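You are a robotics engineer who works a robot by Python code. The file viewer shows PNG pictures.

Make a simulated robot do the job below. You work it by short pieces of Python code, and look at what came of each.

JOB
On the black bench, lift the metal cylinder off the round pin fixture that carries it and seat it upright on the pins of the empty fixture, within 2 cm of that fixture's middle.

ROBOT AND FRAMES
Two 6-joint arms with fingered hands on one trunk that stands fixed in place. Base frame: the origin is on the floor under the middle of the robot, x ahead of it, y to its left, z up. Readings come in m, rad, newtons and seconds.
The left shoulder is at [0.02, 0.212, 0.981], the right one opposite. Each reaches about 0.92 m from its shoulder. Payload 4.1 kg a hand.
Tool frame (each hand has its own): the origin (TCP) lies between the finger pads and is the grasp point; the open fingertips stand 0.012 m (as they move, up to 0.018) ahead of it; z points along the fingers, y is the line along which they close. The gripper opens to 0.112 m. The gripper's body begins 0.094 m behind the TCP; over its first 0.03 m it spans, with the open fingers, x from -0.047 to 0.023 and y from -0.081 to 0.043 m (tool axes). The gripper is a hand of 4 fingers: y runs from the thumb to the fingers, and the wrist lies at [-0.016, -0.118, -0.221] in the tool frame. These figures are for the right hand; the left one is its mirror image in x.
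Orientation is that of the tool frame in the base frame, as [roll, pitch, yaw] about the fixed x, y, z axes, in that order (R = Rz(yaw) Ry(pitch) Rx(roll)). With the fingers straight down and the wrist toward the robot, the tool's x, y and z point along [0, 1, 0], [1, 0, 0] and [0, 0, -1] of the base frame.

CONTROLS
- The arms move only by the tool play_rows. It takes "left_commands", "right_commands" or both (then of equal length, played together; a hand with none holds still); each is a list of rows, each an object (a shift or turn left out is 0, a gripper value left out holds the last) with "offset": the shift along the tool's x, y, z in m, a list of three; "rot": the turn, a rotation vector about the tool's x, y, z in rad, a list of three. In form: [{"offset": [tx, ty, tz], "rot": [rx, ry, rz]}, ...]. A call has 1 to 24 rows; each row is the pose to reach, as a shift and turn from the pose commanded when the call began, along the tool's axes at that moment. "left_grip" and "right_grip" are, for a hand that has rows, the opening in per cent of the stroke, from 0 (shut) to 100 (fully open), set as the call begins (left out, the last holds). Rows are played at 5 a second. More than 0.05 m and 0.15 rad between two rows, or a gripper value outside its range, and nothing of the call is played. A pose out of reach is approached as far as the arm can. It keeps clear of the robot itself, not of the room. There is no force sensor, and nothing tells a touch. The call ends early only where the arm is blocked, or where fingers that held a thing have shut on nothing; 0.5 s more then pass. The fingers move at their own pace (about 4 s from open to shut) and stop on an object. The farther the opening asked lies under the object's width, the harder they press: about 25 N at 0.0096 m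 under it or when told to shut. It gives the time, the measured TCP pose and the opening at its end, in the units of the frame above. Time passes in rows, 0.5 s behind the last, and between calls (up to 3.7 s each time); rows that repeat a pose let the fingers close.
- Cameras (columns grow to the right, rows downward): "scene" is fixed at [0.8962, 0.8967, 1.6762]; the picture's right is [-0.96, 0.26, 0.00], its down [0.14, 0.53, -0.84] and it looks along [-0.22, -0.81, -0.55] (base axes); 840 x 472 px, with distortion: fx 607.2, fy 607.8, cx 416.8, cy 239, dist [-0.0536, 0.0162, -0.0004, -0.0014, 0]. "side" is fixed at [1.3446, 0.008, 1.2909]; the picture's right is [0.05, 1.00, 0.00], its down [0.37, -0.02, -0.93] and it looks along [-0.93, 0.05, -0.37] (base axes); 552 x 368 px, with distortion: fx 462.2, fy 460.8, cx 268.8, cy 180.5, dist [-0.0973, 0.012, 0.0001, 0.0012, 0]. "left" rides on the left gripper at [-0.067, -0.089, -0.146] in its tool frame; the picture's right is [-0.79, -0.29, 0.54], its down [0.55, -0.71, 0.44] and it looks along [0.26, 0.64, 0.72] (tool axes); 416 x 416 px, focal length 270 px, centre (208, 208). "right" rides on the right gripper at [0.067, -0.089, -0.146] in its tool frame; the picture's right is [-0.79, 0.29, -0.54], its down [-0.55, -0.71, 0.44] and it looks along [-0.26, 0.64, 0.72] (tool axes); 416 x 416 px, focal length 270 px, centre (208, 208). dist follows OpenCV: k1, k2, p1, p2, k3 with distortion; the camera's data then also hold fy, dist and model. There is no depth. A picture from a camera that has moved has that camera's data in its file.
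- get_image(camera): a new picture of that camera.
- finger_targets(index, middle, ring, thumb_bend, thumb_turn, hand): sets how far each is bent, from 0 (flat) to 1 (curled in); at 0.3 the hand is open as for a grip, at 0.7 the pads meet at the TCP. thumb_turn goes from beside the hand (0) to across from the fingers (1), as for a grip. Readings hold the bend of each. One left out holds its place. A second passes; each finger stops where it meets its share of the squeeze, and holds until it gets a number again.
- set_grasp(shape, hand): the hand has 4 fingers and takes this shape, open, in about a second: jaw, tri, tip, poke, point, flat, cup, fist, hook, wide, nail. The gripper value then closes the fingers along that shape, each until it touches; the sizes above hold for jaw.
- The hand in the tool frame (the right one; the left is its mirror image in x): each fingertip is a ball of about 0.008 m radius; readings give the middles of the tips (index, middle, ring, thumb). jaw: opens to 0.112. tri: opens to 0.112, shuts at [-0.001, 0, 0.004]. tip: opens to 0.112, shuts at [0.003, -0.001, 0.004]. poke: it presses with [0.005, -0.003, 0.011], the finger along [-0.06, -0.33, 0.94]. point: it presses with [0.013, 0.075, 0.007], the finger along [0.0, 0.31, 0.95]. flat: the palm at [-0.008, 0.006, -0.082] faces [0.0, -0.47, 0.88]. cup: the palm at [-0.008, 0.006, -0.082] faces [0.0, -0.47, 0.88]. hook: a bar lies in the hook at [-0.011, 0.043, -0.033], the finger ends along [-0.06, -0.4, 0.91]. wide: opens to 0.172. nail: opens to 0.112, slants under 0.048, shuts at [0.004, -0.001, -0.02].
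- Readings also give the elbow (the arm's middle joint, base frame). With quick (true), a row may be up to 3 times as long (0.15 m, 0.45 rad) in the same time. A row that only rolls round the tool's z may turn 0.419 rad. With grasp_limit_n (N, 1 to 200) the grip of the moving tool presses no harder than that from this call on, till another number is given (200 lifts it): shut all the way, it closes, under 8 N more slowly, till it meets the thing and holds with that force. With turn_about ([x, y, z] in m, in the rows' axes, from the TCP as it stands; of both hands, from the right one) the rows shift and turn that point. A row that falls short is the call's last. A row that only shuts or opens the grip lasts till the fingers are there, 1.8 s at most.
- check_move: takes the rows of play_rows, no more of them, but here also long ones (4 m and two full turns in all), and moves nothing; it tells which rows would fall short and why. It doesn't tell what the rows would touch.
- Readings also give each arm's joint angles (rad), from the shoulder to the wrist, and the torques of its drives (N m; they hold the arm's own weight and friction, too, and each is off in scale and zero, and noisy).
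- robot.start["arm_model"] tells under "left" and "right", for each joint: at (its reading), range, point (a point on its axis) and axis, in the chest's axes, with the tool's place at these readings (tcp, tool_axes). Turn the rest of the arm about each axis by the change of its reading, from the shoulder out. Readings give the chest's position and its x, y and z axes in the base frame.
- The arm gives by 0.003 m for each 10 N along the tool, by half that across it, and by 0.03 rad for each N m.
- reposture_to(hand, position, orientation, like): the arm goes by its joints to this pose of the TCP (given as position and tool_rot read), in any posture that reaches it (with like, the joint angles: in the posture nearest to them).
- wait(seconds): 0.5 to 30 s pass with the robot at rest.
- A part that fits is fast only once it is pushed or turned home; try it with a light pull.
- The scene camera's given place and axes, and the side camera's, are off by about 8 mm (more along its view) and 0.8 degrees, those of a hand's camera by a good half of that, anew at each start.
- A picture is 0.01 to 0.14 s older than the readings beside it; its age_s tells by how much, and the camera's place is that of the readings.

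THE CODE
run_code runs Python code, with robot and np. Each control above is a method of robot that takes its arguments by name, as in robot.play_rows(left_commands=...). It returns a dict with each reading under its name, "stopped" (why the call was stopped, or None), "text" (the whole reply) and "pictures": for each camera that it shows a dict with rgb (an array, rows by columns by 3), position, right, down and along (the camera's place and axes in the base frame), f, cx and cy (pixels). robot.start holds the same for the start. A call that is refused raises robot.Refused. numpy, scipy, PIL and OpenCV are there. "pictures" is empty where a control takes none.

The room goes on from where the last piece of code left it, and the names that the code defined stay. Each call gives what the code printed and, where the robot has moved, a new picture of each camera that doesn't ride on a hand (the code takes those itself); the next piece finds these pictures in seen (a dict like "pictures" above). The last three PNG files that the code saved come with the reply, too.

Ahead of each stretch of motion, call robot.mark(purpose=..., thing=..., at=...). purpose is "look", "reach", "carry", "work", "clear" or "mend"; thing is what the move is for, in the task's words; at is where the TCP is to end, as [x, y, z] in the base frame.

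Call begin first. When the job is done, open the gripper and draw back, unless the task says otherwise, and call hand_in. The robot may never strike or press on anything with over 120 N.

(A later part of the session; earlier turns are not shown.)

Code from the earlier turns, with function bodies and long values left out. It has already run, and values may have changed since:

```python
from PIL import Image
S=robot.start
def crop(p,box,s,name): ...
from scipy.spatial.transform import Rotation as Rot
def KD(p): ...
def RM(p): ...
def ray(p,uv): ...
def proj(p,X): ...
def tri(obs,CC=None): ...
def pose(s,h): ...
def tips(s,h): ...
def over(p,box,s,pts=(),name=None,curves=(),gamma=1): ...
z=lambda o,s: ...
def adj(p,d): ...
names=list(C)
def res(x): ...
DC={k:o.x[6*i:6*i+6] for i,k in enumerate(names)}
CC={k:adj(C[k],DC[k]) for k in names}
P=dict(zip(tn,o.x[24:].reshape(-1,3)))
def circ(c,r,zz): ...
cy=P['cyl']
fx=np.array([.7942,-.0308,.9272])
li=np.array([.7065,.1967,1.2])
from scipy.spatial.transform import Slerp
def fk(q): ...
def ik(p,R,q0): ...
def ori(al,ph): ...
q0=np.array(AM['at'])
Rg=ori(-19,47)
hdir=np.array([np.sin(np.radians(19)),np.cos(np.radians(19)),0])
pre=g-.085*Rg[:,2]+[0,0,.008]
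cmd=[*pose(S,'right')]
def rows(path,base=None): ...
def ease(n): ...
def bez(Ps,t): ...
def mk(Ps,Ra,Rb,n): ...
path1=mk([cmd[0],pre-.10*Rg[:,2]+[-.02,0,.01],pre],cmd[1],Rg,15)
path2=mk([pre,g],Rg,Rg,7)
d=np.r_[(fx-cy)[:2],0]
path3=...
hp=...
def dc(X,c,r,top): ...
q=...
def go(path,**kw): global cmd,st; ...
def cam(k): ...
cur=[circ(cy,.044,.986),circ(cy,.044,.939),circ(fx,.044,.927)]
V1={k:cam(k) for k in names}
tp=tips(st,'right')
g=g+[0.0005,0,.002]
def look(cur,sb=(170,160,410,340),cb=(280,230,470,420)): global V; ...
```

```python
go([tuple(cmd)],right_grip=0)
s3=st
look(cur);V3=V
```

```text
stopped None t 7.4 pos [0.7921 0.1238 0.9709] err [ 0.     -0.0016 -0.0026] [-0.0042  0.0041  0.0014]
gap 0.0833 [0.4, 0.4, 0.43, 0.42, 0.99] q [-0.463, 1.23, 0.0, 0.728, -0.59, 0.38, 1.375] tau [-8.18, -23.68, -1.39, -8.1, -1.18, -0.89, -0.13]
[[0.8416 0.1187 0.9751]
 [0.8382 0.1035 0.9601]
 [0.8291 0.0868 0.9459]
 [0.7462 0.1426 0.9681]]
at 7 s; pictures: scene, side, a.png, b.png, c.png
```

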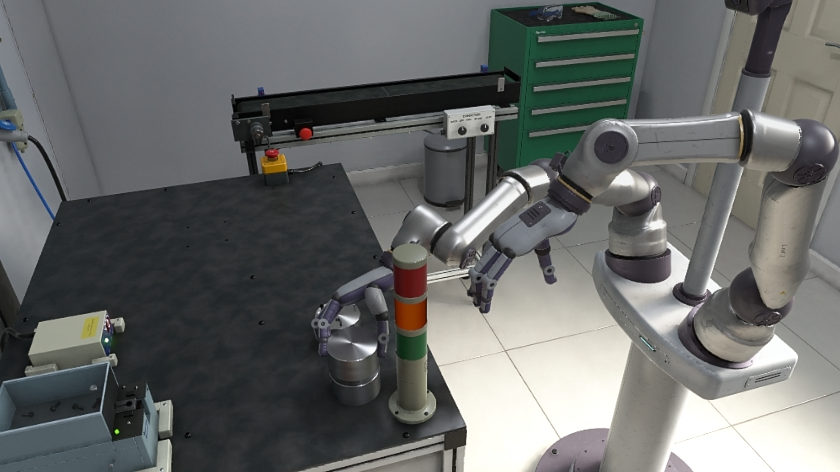

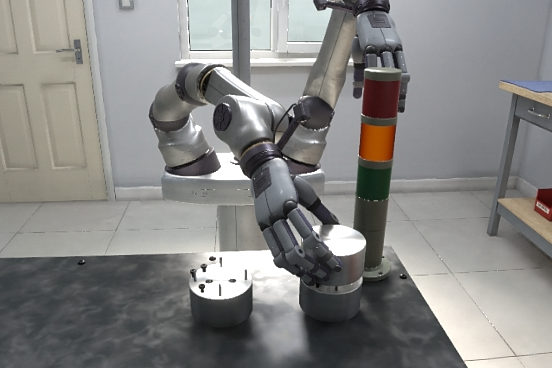

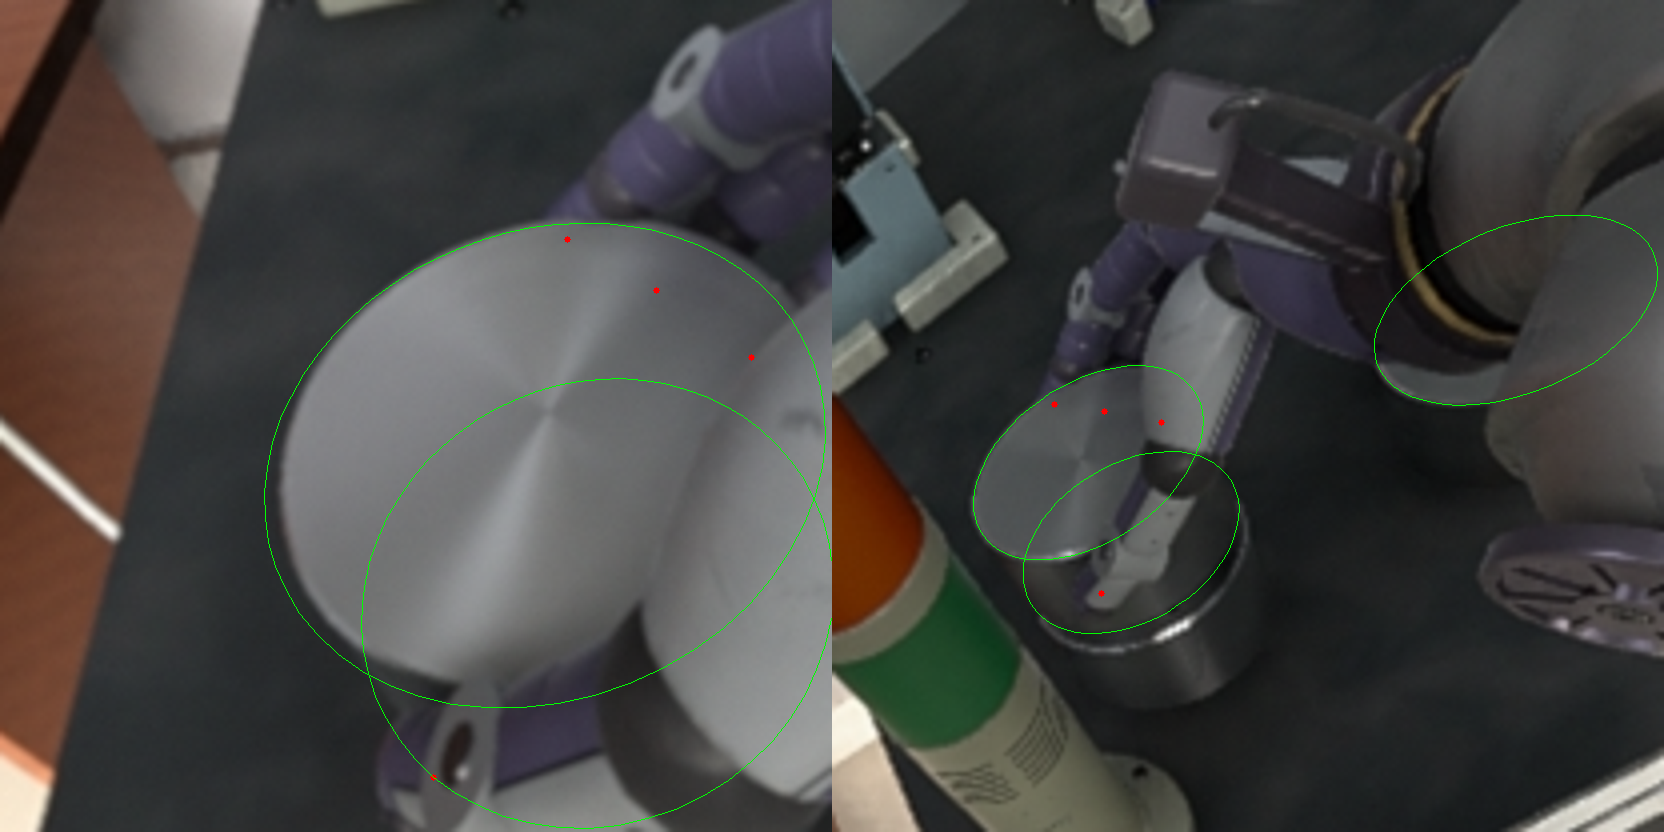

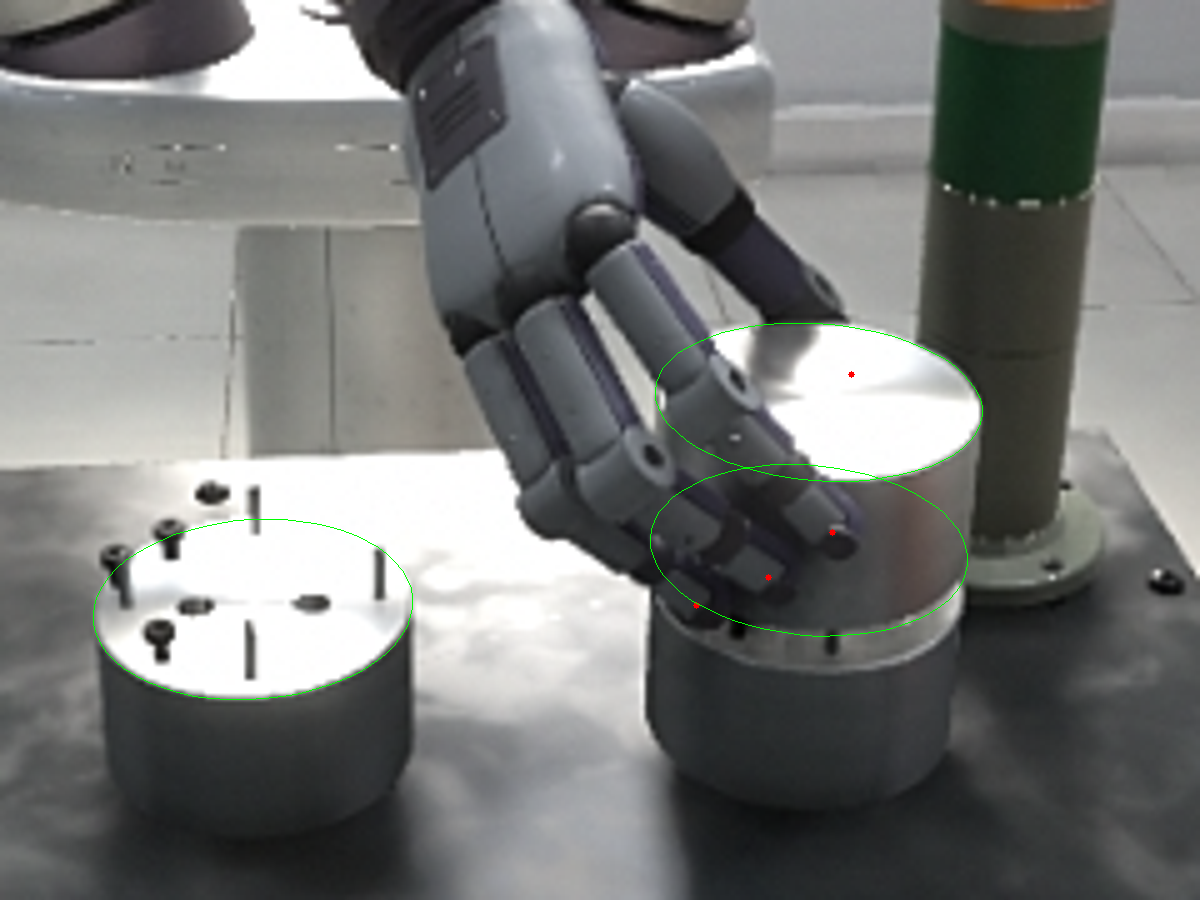

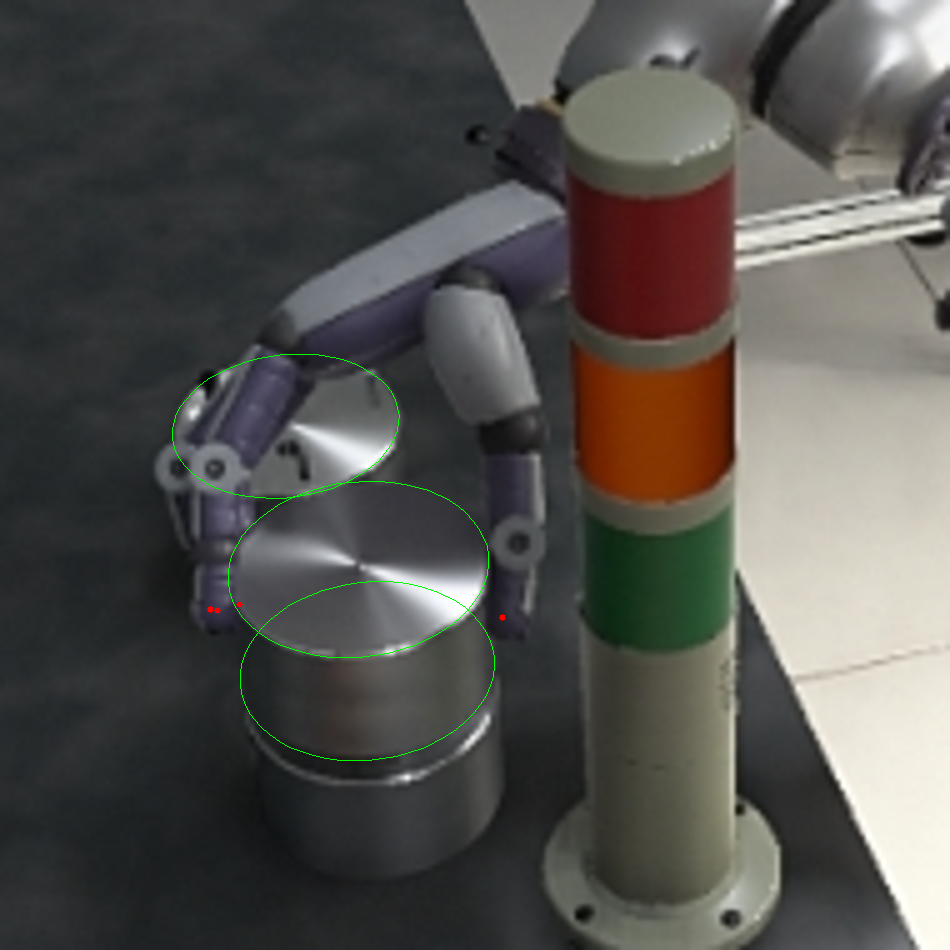

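```python
robot.mark(purpose='carry',thing='metal cylinder',at=[float(a) for a in g+d])
go(mk([g,g+[0,0,.036]],Rg,Rg,6))
s4=st
dz=pose(s4,'right')[0]-pose(s3,'right')[0];print(dz)
look([circ(cy+dz,.044,.986+dz[2]),circ(cy+dz,.044,.9405+dz[2]),circ(cy,.044,.927)]);V4=V
```

```text
stopped None t 9.1 pos [0.7938 0.1255 1.0066] err [ 0.0017  0.0001 -0.0029] [-0.0025  0.0028 -0.0003]
gap 0.0832 [0.4, 0.4, 0.43, 0.42, 0.99] q [-0.489, 1.299, 0.0, 0.422, -0.412, 0.6, 1.183] tau [-11.38, -29.97, -1.52, -10.84, -1.62, -2.82, 0.26]
[[0.8433 0.1203 1.0108]
 [0.8399 0.1051 0.9958]
 [0.8299 0.0902 0.9835]
 [0.7485 0.143  1.0027]]
[0.0017 0.0017 0.0357]
at 9 s; pictures: scene, side, a.png, b.png, c.png
```

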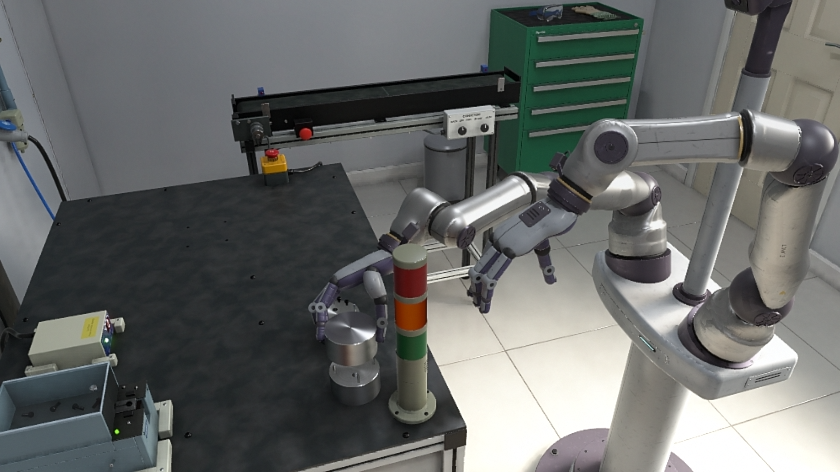

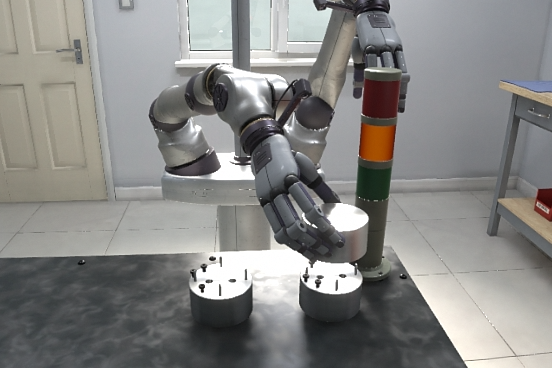

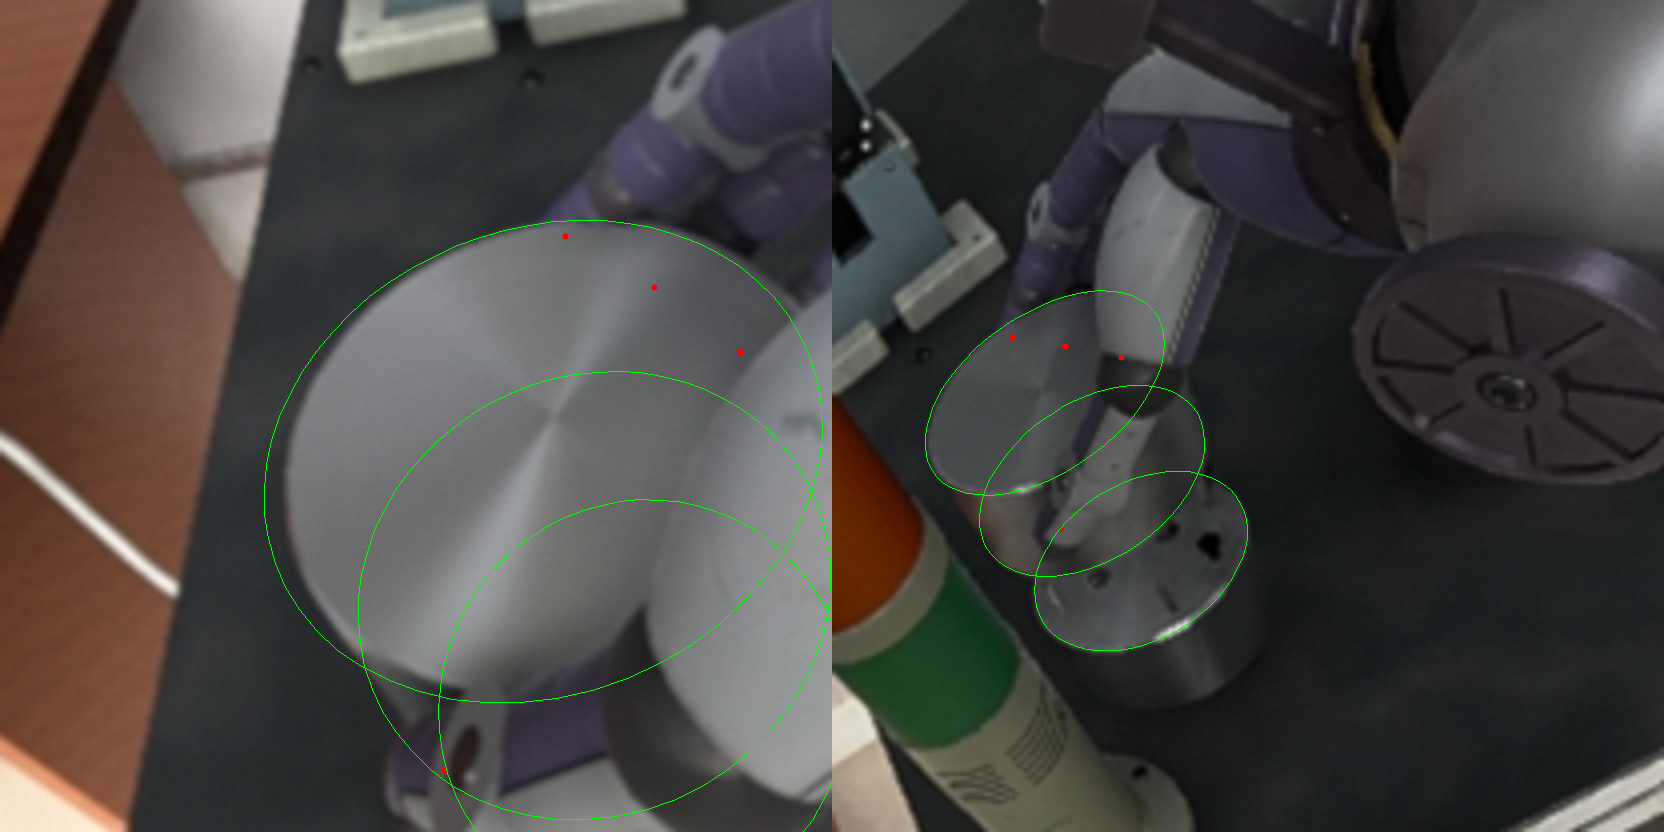

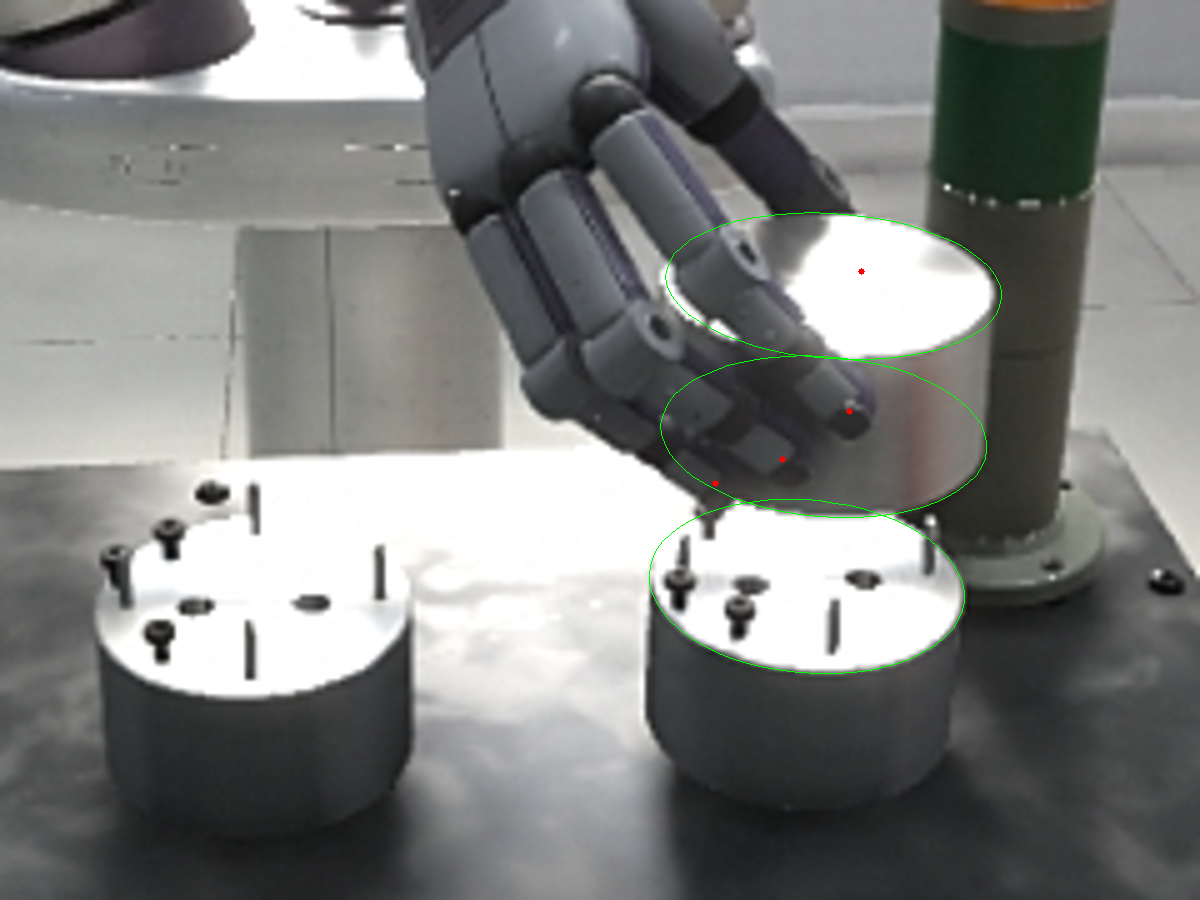

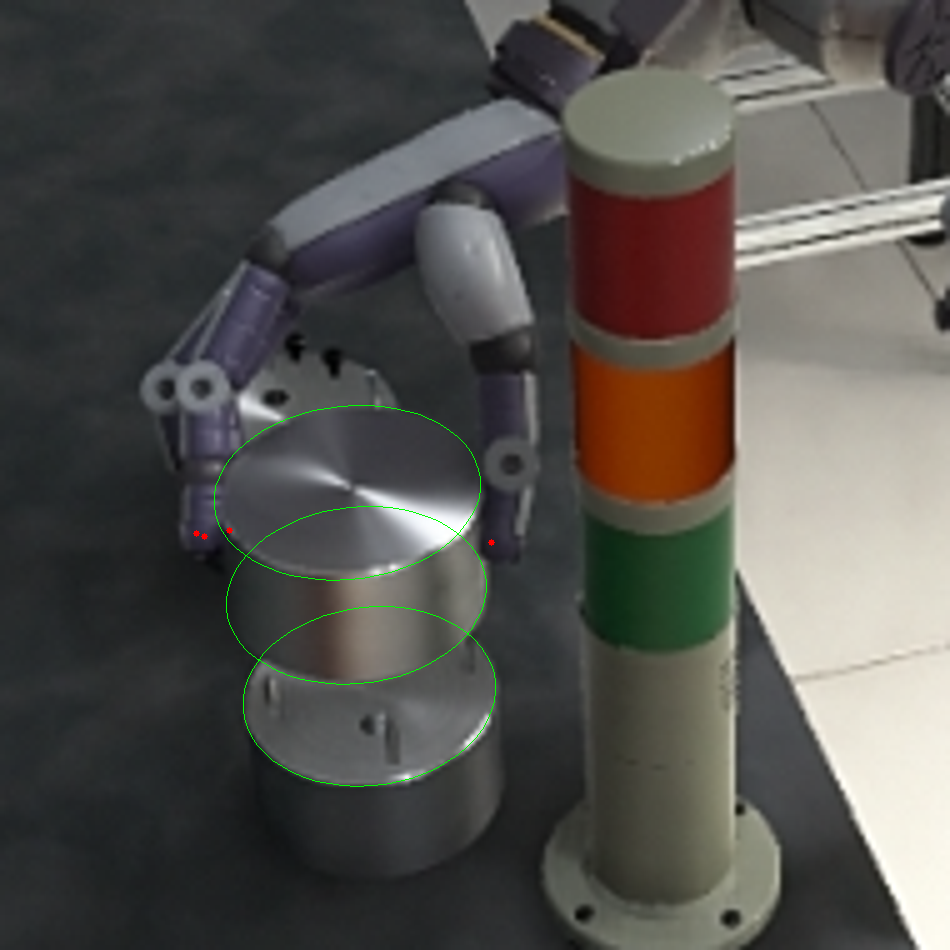

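```python
tg=g+d+[-.0005,0,-.0008]
robot.mark(purpose='carry',thing='metal cylinder',at=[float(a) for a in tg])
a=cmd[0].copy();path=[]
u=np.r_[ease(10),np.ones(5)]
hh=[.038,.041,.043,.044,.044,.043,.041,.038,.033,.026,.018,.011,.006,.002,0]
for t,h in zip(u,hh):
    p=a+(tg-a)*t;p[2]=tg[2]+h;path.append((p,Rg))
txt=robot.check_move(right_commands=rows(path))['text'];print(txt)
assert 'every row is in reach' in txt
go(path);s5=st
curT=[circ(fx,.044,.986),circ(fx,.044,.9405),circ(fx,.044,.927)]
look(curT,sb=(130,160,370,340),cb=(270,210,460,400));V5=V
```

```text
every row is in reach
right fingertips at the last pose, as now bent (base frame): [[0.845, -0.036, 0.976], [0.841, -0.051, 0.961], [0.832, -0.066, 0.948], [0.75, -0.012, 0.968]]
stopped None t 12.5 pos [ 0.7953 -0.0289  0.9767] err [0.0004 0.     0.004 ] [-0.0039 -0.0042  0.0023]
gap 0.0824 [0.4, 0.4, 0.44, 0.42, 0.98] q [-0.262, 1.007, 0.0, 0.951, -0.187, 0.304, 0.862] tau [-7.36, -20.36, -1.45, -6.26, -0.77, -0.34, -0.07]
[[ 0.8448 -0.034   0.9813]
 [ 0.8398 -0.049   0.966 ]
 [ 0.8315 -0.0644  0.9534]
 [ 0.7512 -0.0084  0.9749]]
at 12 s; pictures: scene, side, a.png, b.png, c.png
```

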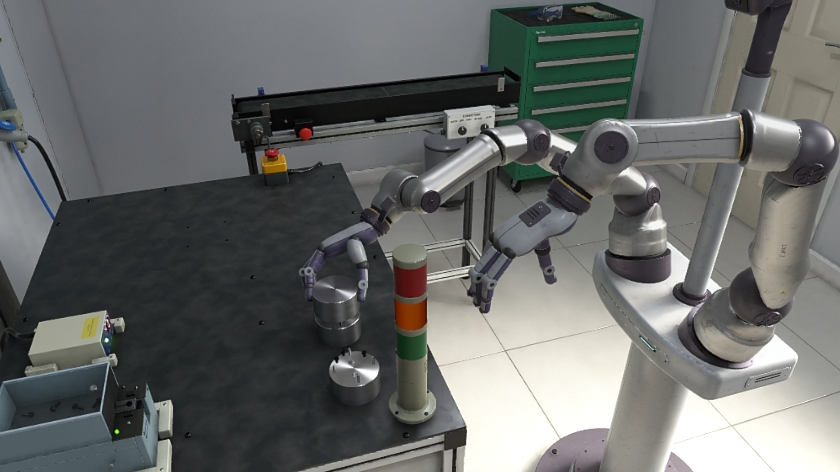

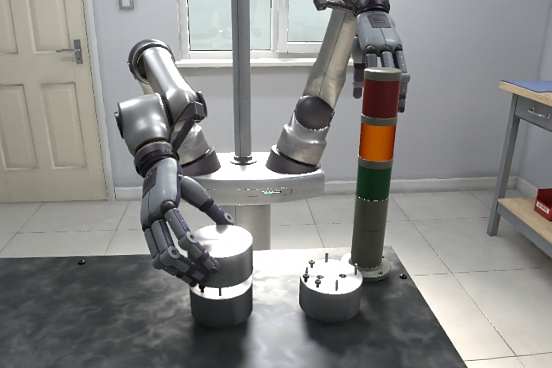

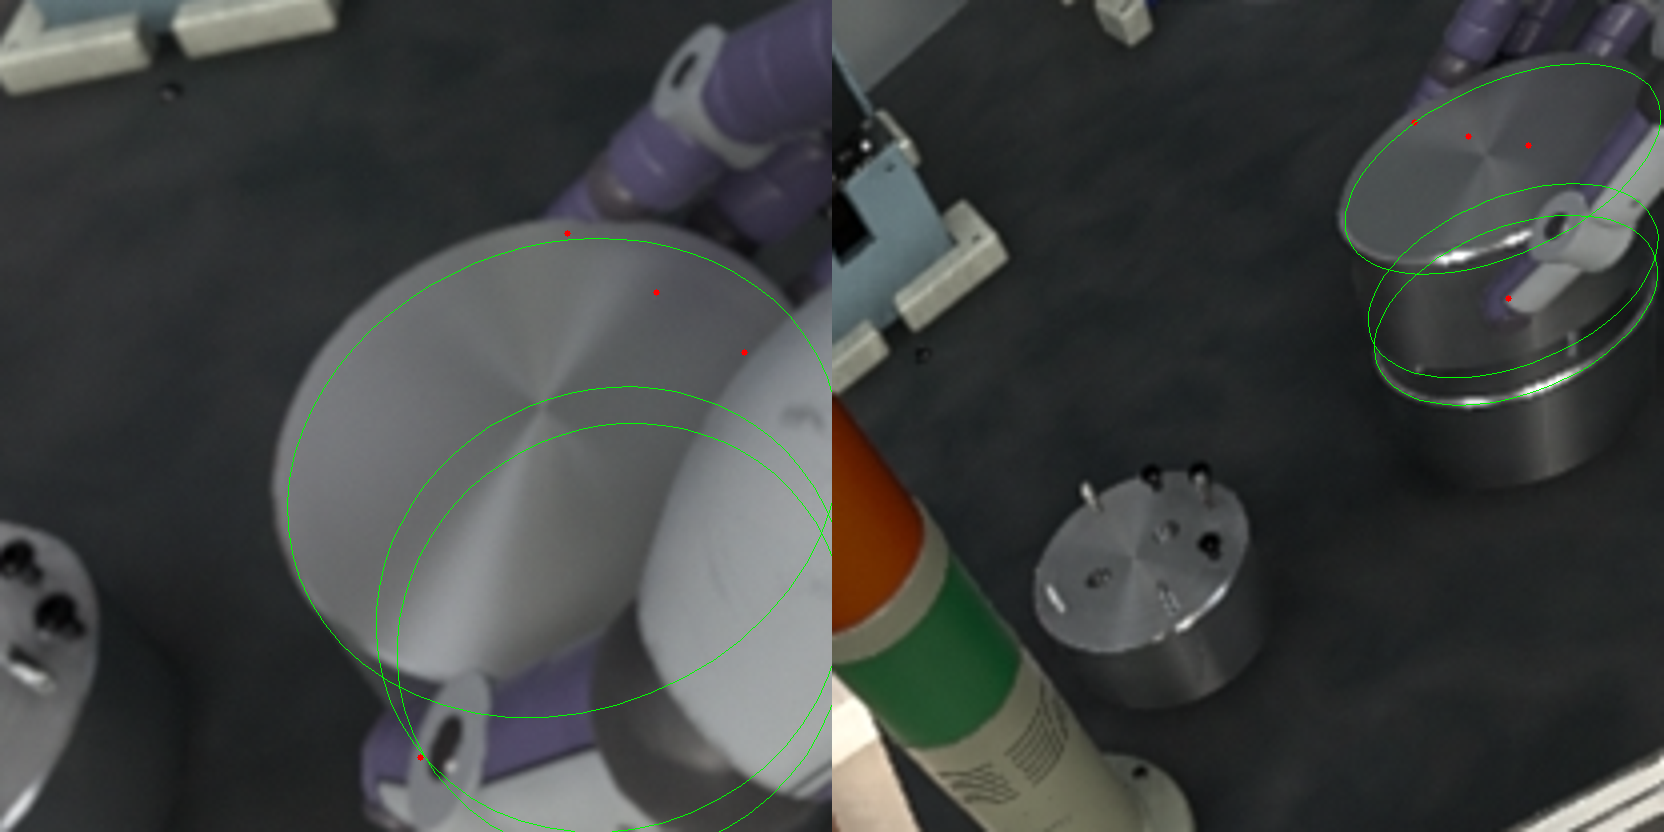

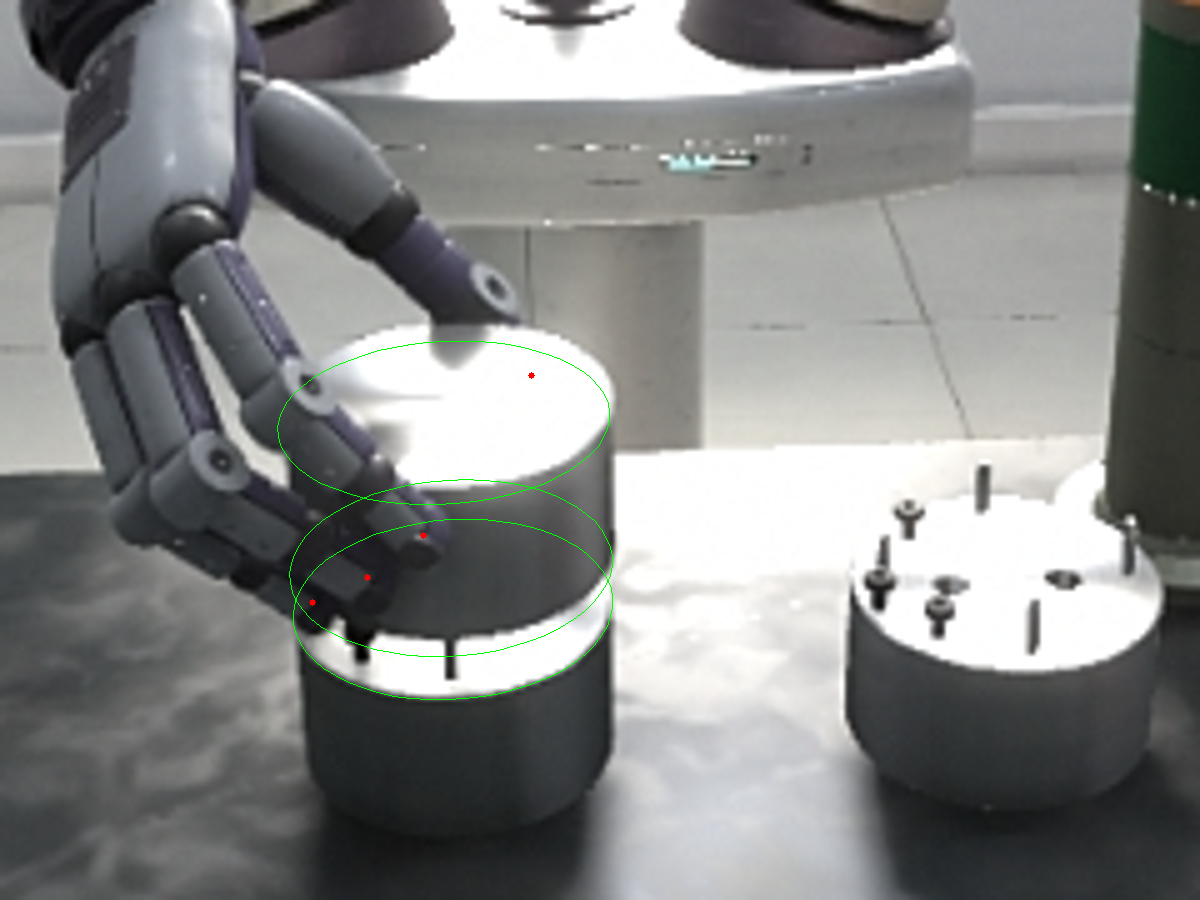

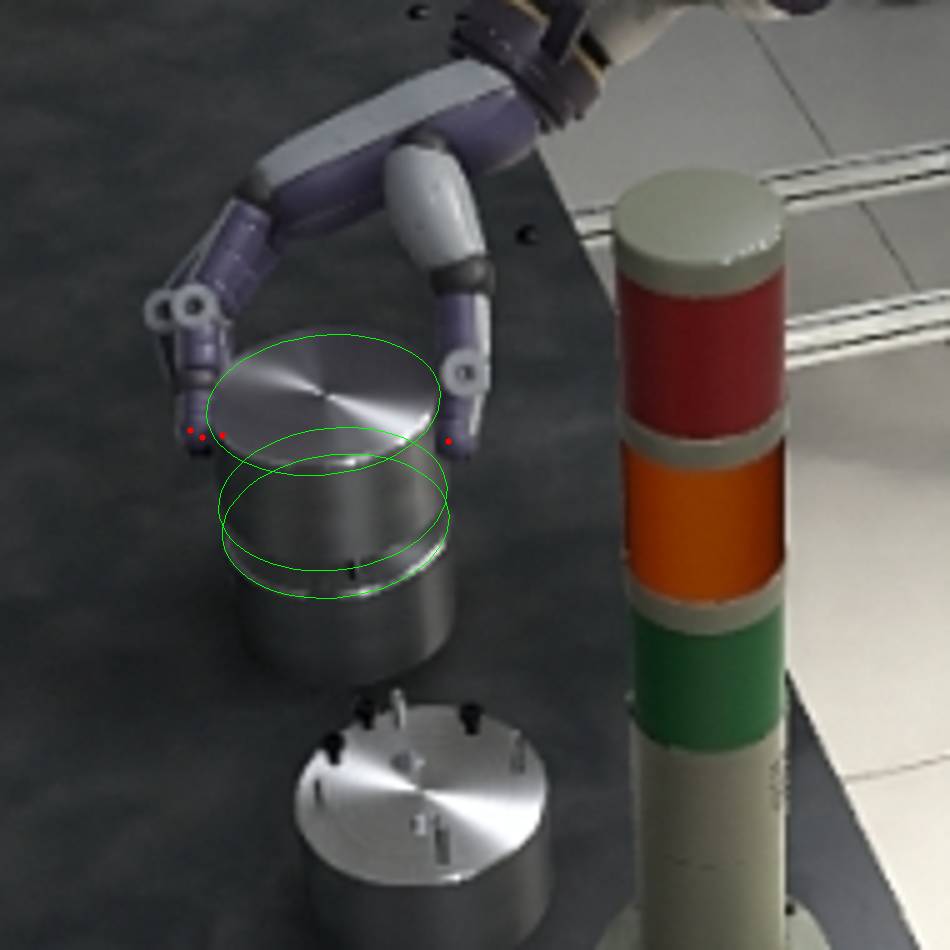

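```python
def avg(k,n=8):
    ps=[cam(k) for _ in range(n)];p=dict(ps[0]);p['rgb']=np.mean([a['rgb'] for a in ps],0).round().astype(np.uint8);return p
W={k:avg(k) for k in names}
Image.fromarray(np.hstack([over(V4['side'],(186,245,258,330),10),over(W['side'],(295,245,367,330),10)])).save('a.png')
Image.fromarray(np.hstack([over(CC['side'],(295,215,371,330),9,gamma=.7),over(W['side'],(184,215,260,330),9,gamma=.7)])).save('b.png')
Image.fromarray(np.hstack([over(W['left'],(250,105,320,175),11,gamma=.7),over(W['scene'],(320,335,390,405),11,gamma=.7)])).save('c.png')
```

```text
at 12 s; pictures: a.png, b.png, c.png
```

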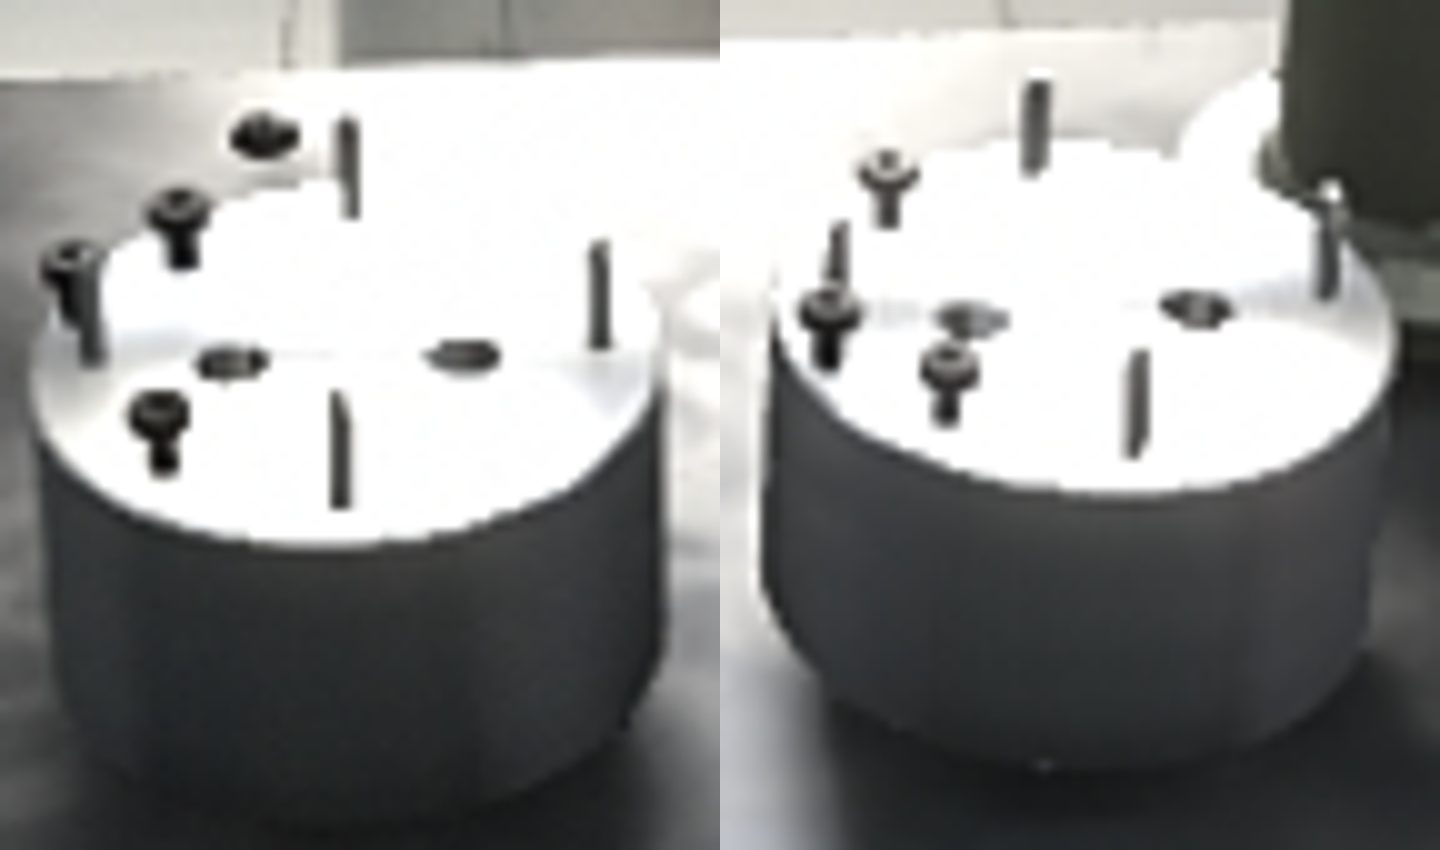

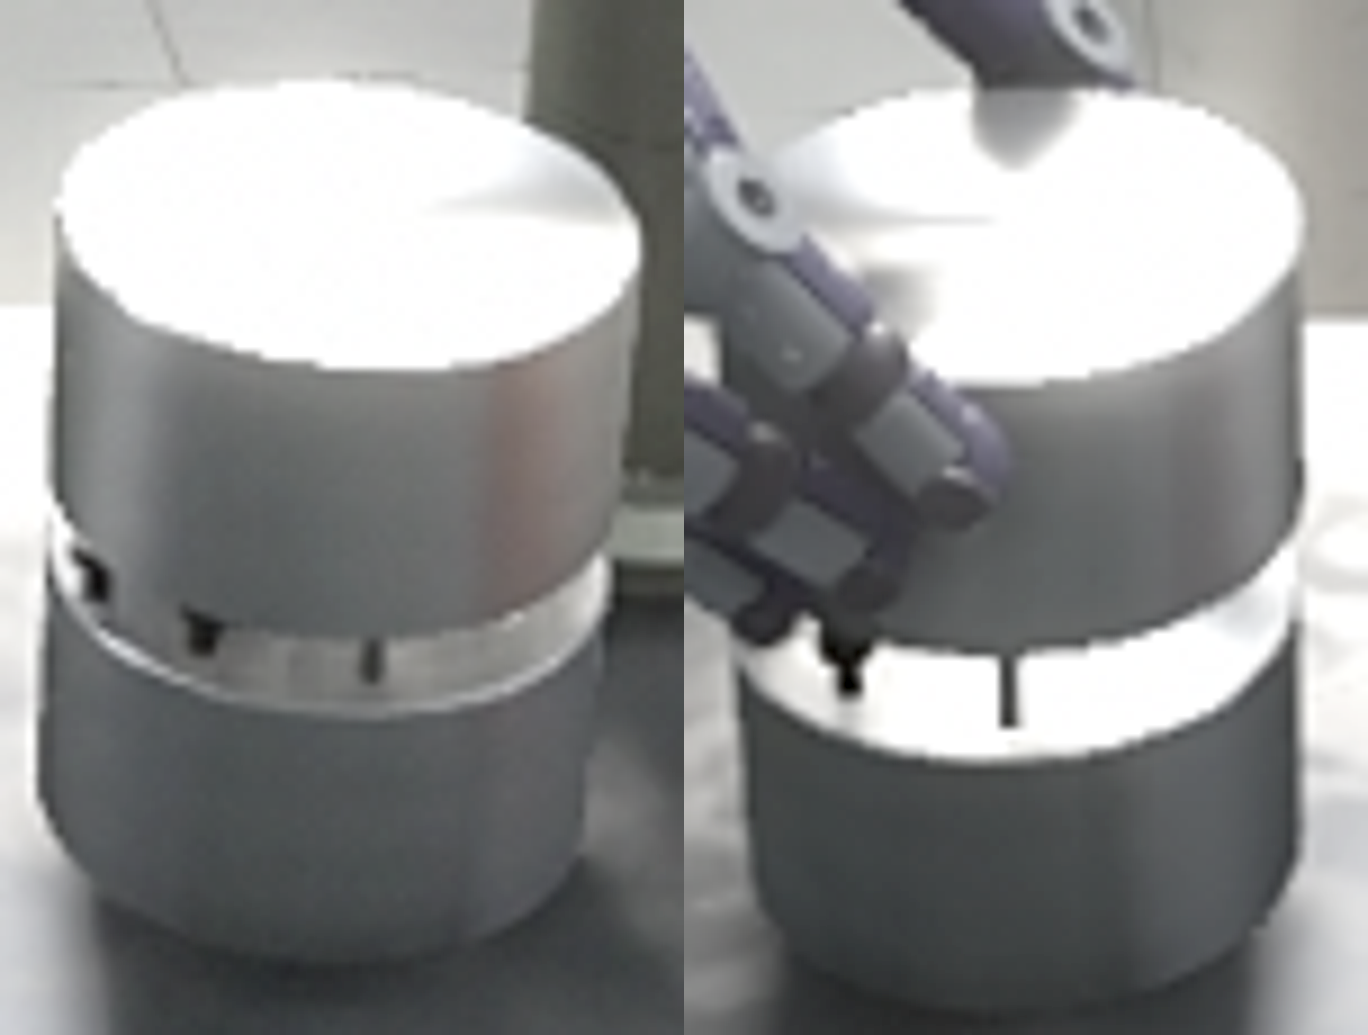

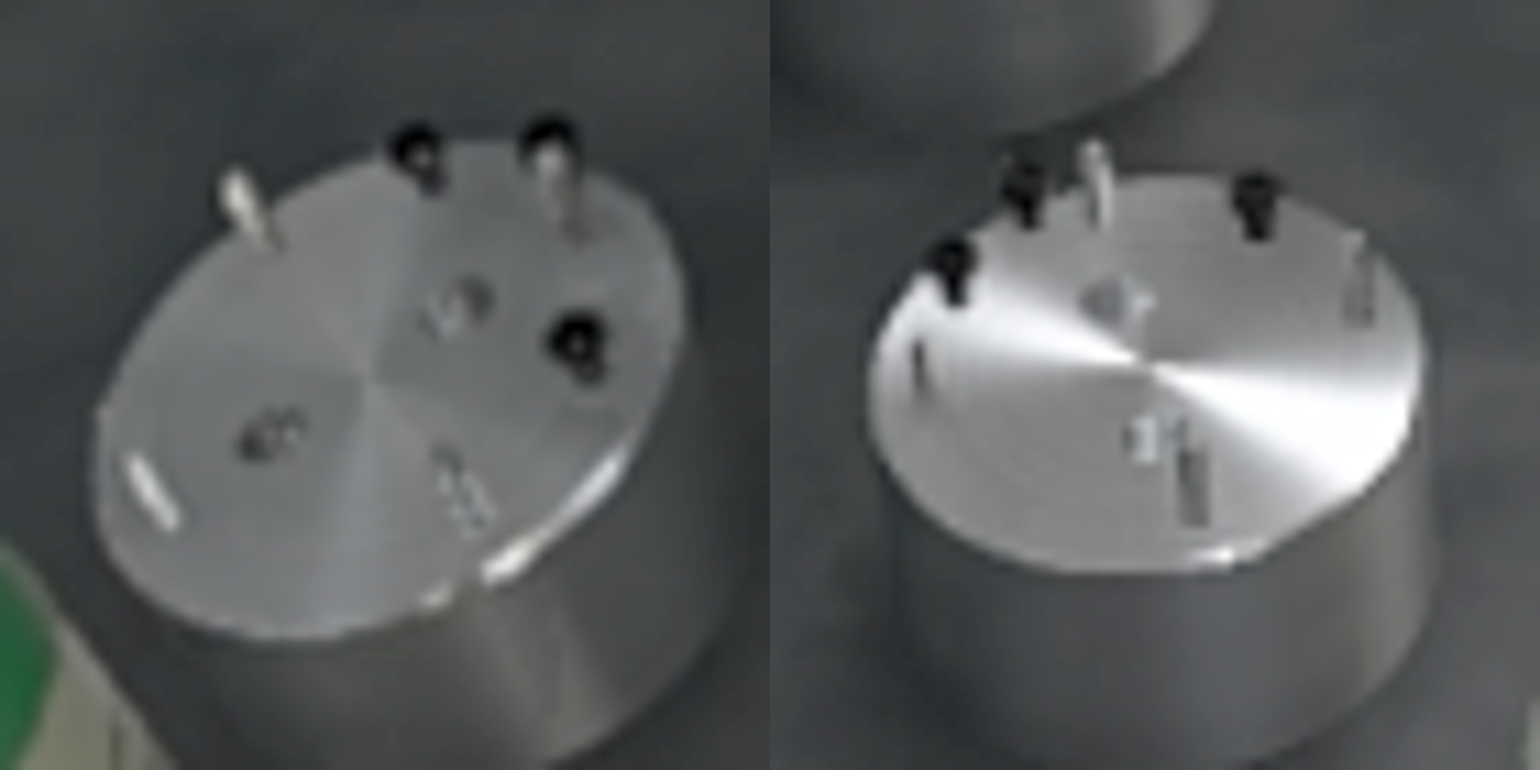

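```python
zs2,zl2,zc2=z((295,245),10),z((250,105),11),z((320,335),11)
ob={'c':{'left':zl2(370,378),'scene':zc2(378,367),'side':zs2(363,314)},
'pxb':{'side':zs2(414,456),'left':zl2(270,245),'scene':zc2(153,398)},
'pxt':{'side':zs2(420,346),'left':zl2(232,172)},
'mxb':{'side':zs2(313,174),'left':zl2(482,530),'scene':zc2(590,322)},
'mxt':{'side':zs2(318,76),'left':zl2(443,452),'scene':zc2(586,235)},
'pyb':{'side':zs2(607,298),'left':zl2(178,530),'scene':zc2(424,520)},
'pyt':{'side':zs2(611,188),'left':zl2(130,455),'scene':zc2(415,425)},
'myb':{'left':zl2(575,235),'scene':zc2(333,228)},
'myt':{'side':zs2(121,218),'left':zl2(545,150),'scene':zc2(322,143)},
's1':{'side':zs2(230,365),'left':zl2(418,150),'scene':zc2(181,262)},
's2':{'side':zs2(109,310),'left':zl2(549,140),'scene':zc2(255,185)},
's3':{'side':zs2(168,170),'left':zl2(578,340),'scene':zc2(486,192)}}
PS={}
for n in ob:
    PS[n],e=tri(ob[n],CC);v=PS[n]-PS['c'];print(n,PS[n],'r %.4f ang %.1f'%(np.hypot(*v[:2]),np.degrees(np.arctan2(v[1],v[0]))),e)
for n in ('pxb','pxt','mxb','mxt','pyb','pyt','myb','myt','A','B','C'):
    v=P[n]-fx;print(n,P[n],'r %.4f ang %.1f'%(np.hypot(*v[:2]),np.degrees(np.arctan2(v[1],v[0]))))
c5,e=tri({'left':(208+(1487-832)/4,157/4),'scene':(270+325/5,210+395/5),'side':(184+(1007-684)/9,215+220/9)},CC);print(c5,e,c5-fx)
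cA=[circ(cy,.044,.986),circ(cy,.044,.941),circ(cy,.044,.927)]
cB=[circ(c5,.044,c5[2]),circ(c5,.044,c5[2]-.045),circ(fx,.044,.927)]
Image.fromarray(np.hstack([over(CC['side'],(295,215,371,330),9,curves=cA,gamma=.7),over(W['side'],(184,215,260,330),9,curves=cB,gamma=.7)])).save('a.png')
Image.fromarray(np.hstack([over(CC['left'],(235,80,325,185),8,gamma=.6),over(W['left'],(326,10,416,115),8,gamma=.6)])).save('b.png')
Image.fromarray(np.hstack([over(CC['scene'],(320,320,390,410),10,gamma=.6),over(W['scene'],(302,265,372,355),10,gamma=.6)])).save('c.png')
```

```text
c [0.7909 0.1235 0.9274] r 0.0000 ang 0.0 {'left': array([0.1, 0.3]), 'scene': array([-0.4,  0.1]), 'side': array([-0.1, -0.4])}
pxb [0.8264 0.1238 0.9289] r 0.0355 ang 0.3 {'side': array([-0.3, -0.8]), 'left': array([ 0.3, -0.4]), 'scene': array([-0.1,  0.9])}
pxt [0.8265 0.124  0.9452] r 0.0357 ang 0.7 {'side': array([ 0.1, -0. ]), 'left': array([ 0., -0.])}
mxb [0.7552 0.1227 0.9273] r 0.0357 ang -178.7 {'side': array([0.1, 0.2]), 'left': array([-0.1, -0.2]), 'scene': array([ 0.2, -0.1])}
mxt [0.7554 0.1223 0.9449] r 0.0355 ang -178.0 {'side': array([-0.1, -0.2]), 'left': array([ 0.1, -0.1]), 'scene': array([-0. ,  0.3])}
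pyb [0.789  0.1583 0.9265] r 0.0348 ang 93.1 {'side': array([-0.5,  0.1]), 'left': array([-0.4, -0.4]), 'scene': array([0.5, 0.3])}
pyt [0.7892 0.1575 0.9454] r 0.0340 ang 92.8 {'side': array([-0.4, -0.2]), 'left': array([-0.1, -0.7]), 'scene': array([0.4, 0.7])}
myb [0.7915 0.09   0.9282] r 0.0335 ang -88.9 {'left': array([-0.1,  0.5]), 'scene': array([-0.3, -0.3])}
myt [0.7922 0.0887 0.9451] r 0.0349 ang -87.9 {'side': array([ 0. , -0.3]), 'left': array([0.1, 0.4]), 'scene': array([-0.4, -0.1])}
s1 [0.817  0.1005 0.9365] r 0.0349 ang -41.5 {'side': array([-0. ,  0.1]), 'left': array([-0.1,  0. ]), 'scene': array([ 0.1, -0.1])}
s2 [0.8027 0.0859 0.9366] r 0.0394 ang -72.5 {'side': array([-0.,  0.]), 'left': array([-0.1,  0.2]), 'scene': array([-0.1, -0.2])}
s3 [0.767  0.099  0.9367] r 0.0342 ang -134.2 {'side': array([-0.1, -0.1]), 'left': array([ 0. , -0.1]), 'scene': array([0. , 0.1])}
pxb [ 0.8296 -0.0302  0.9275] r 0.0354 ang 1.0
pxt [ 0.8293 -0.03    0.9432] r 0.0351 ang 1.2
mxb [ 0.759  -0.0315  0.927 ] r 0.0352 ang -178.9
mxt [ 0.7592 -0.0318  0.9435] r 0.0350 ang -178.3
pyb [0.7928 0.0038 0.9268] r 0.0347 ang 92.3
pyt [0.7936 0.0041 0.9434] r 0.0349 ang 91.1
myb [ 0.7943 -0.0656  0.927 ] r 0.0348 ang -89.8
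myt [ 0.794  -0.065   0.9458] r 0.0342 ang -90.3
A [ 0.8205 -0.0541  0.9367] r 0.0351 ang -41.5
B [ 0.7836 -0.0689  0.9368] r 0.0395 ang -105.5
C [ 0.7706 -0.0553  0.9367] r 0.0340 ang -133.9
[ 0.7936 -0.0292  0.9914] {'left': array([-0.2,  0.3]), 'scene': array([ 0. , -0.3]), 'side': array([0.1, 0.2])} [-0.0006  0.0016  0.0642]
at 12 s; pictures: a.png, b.png, c.png
```

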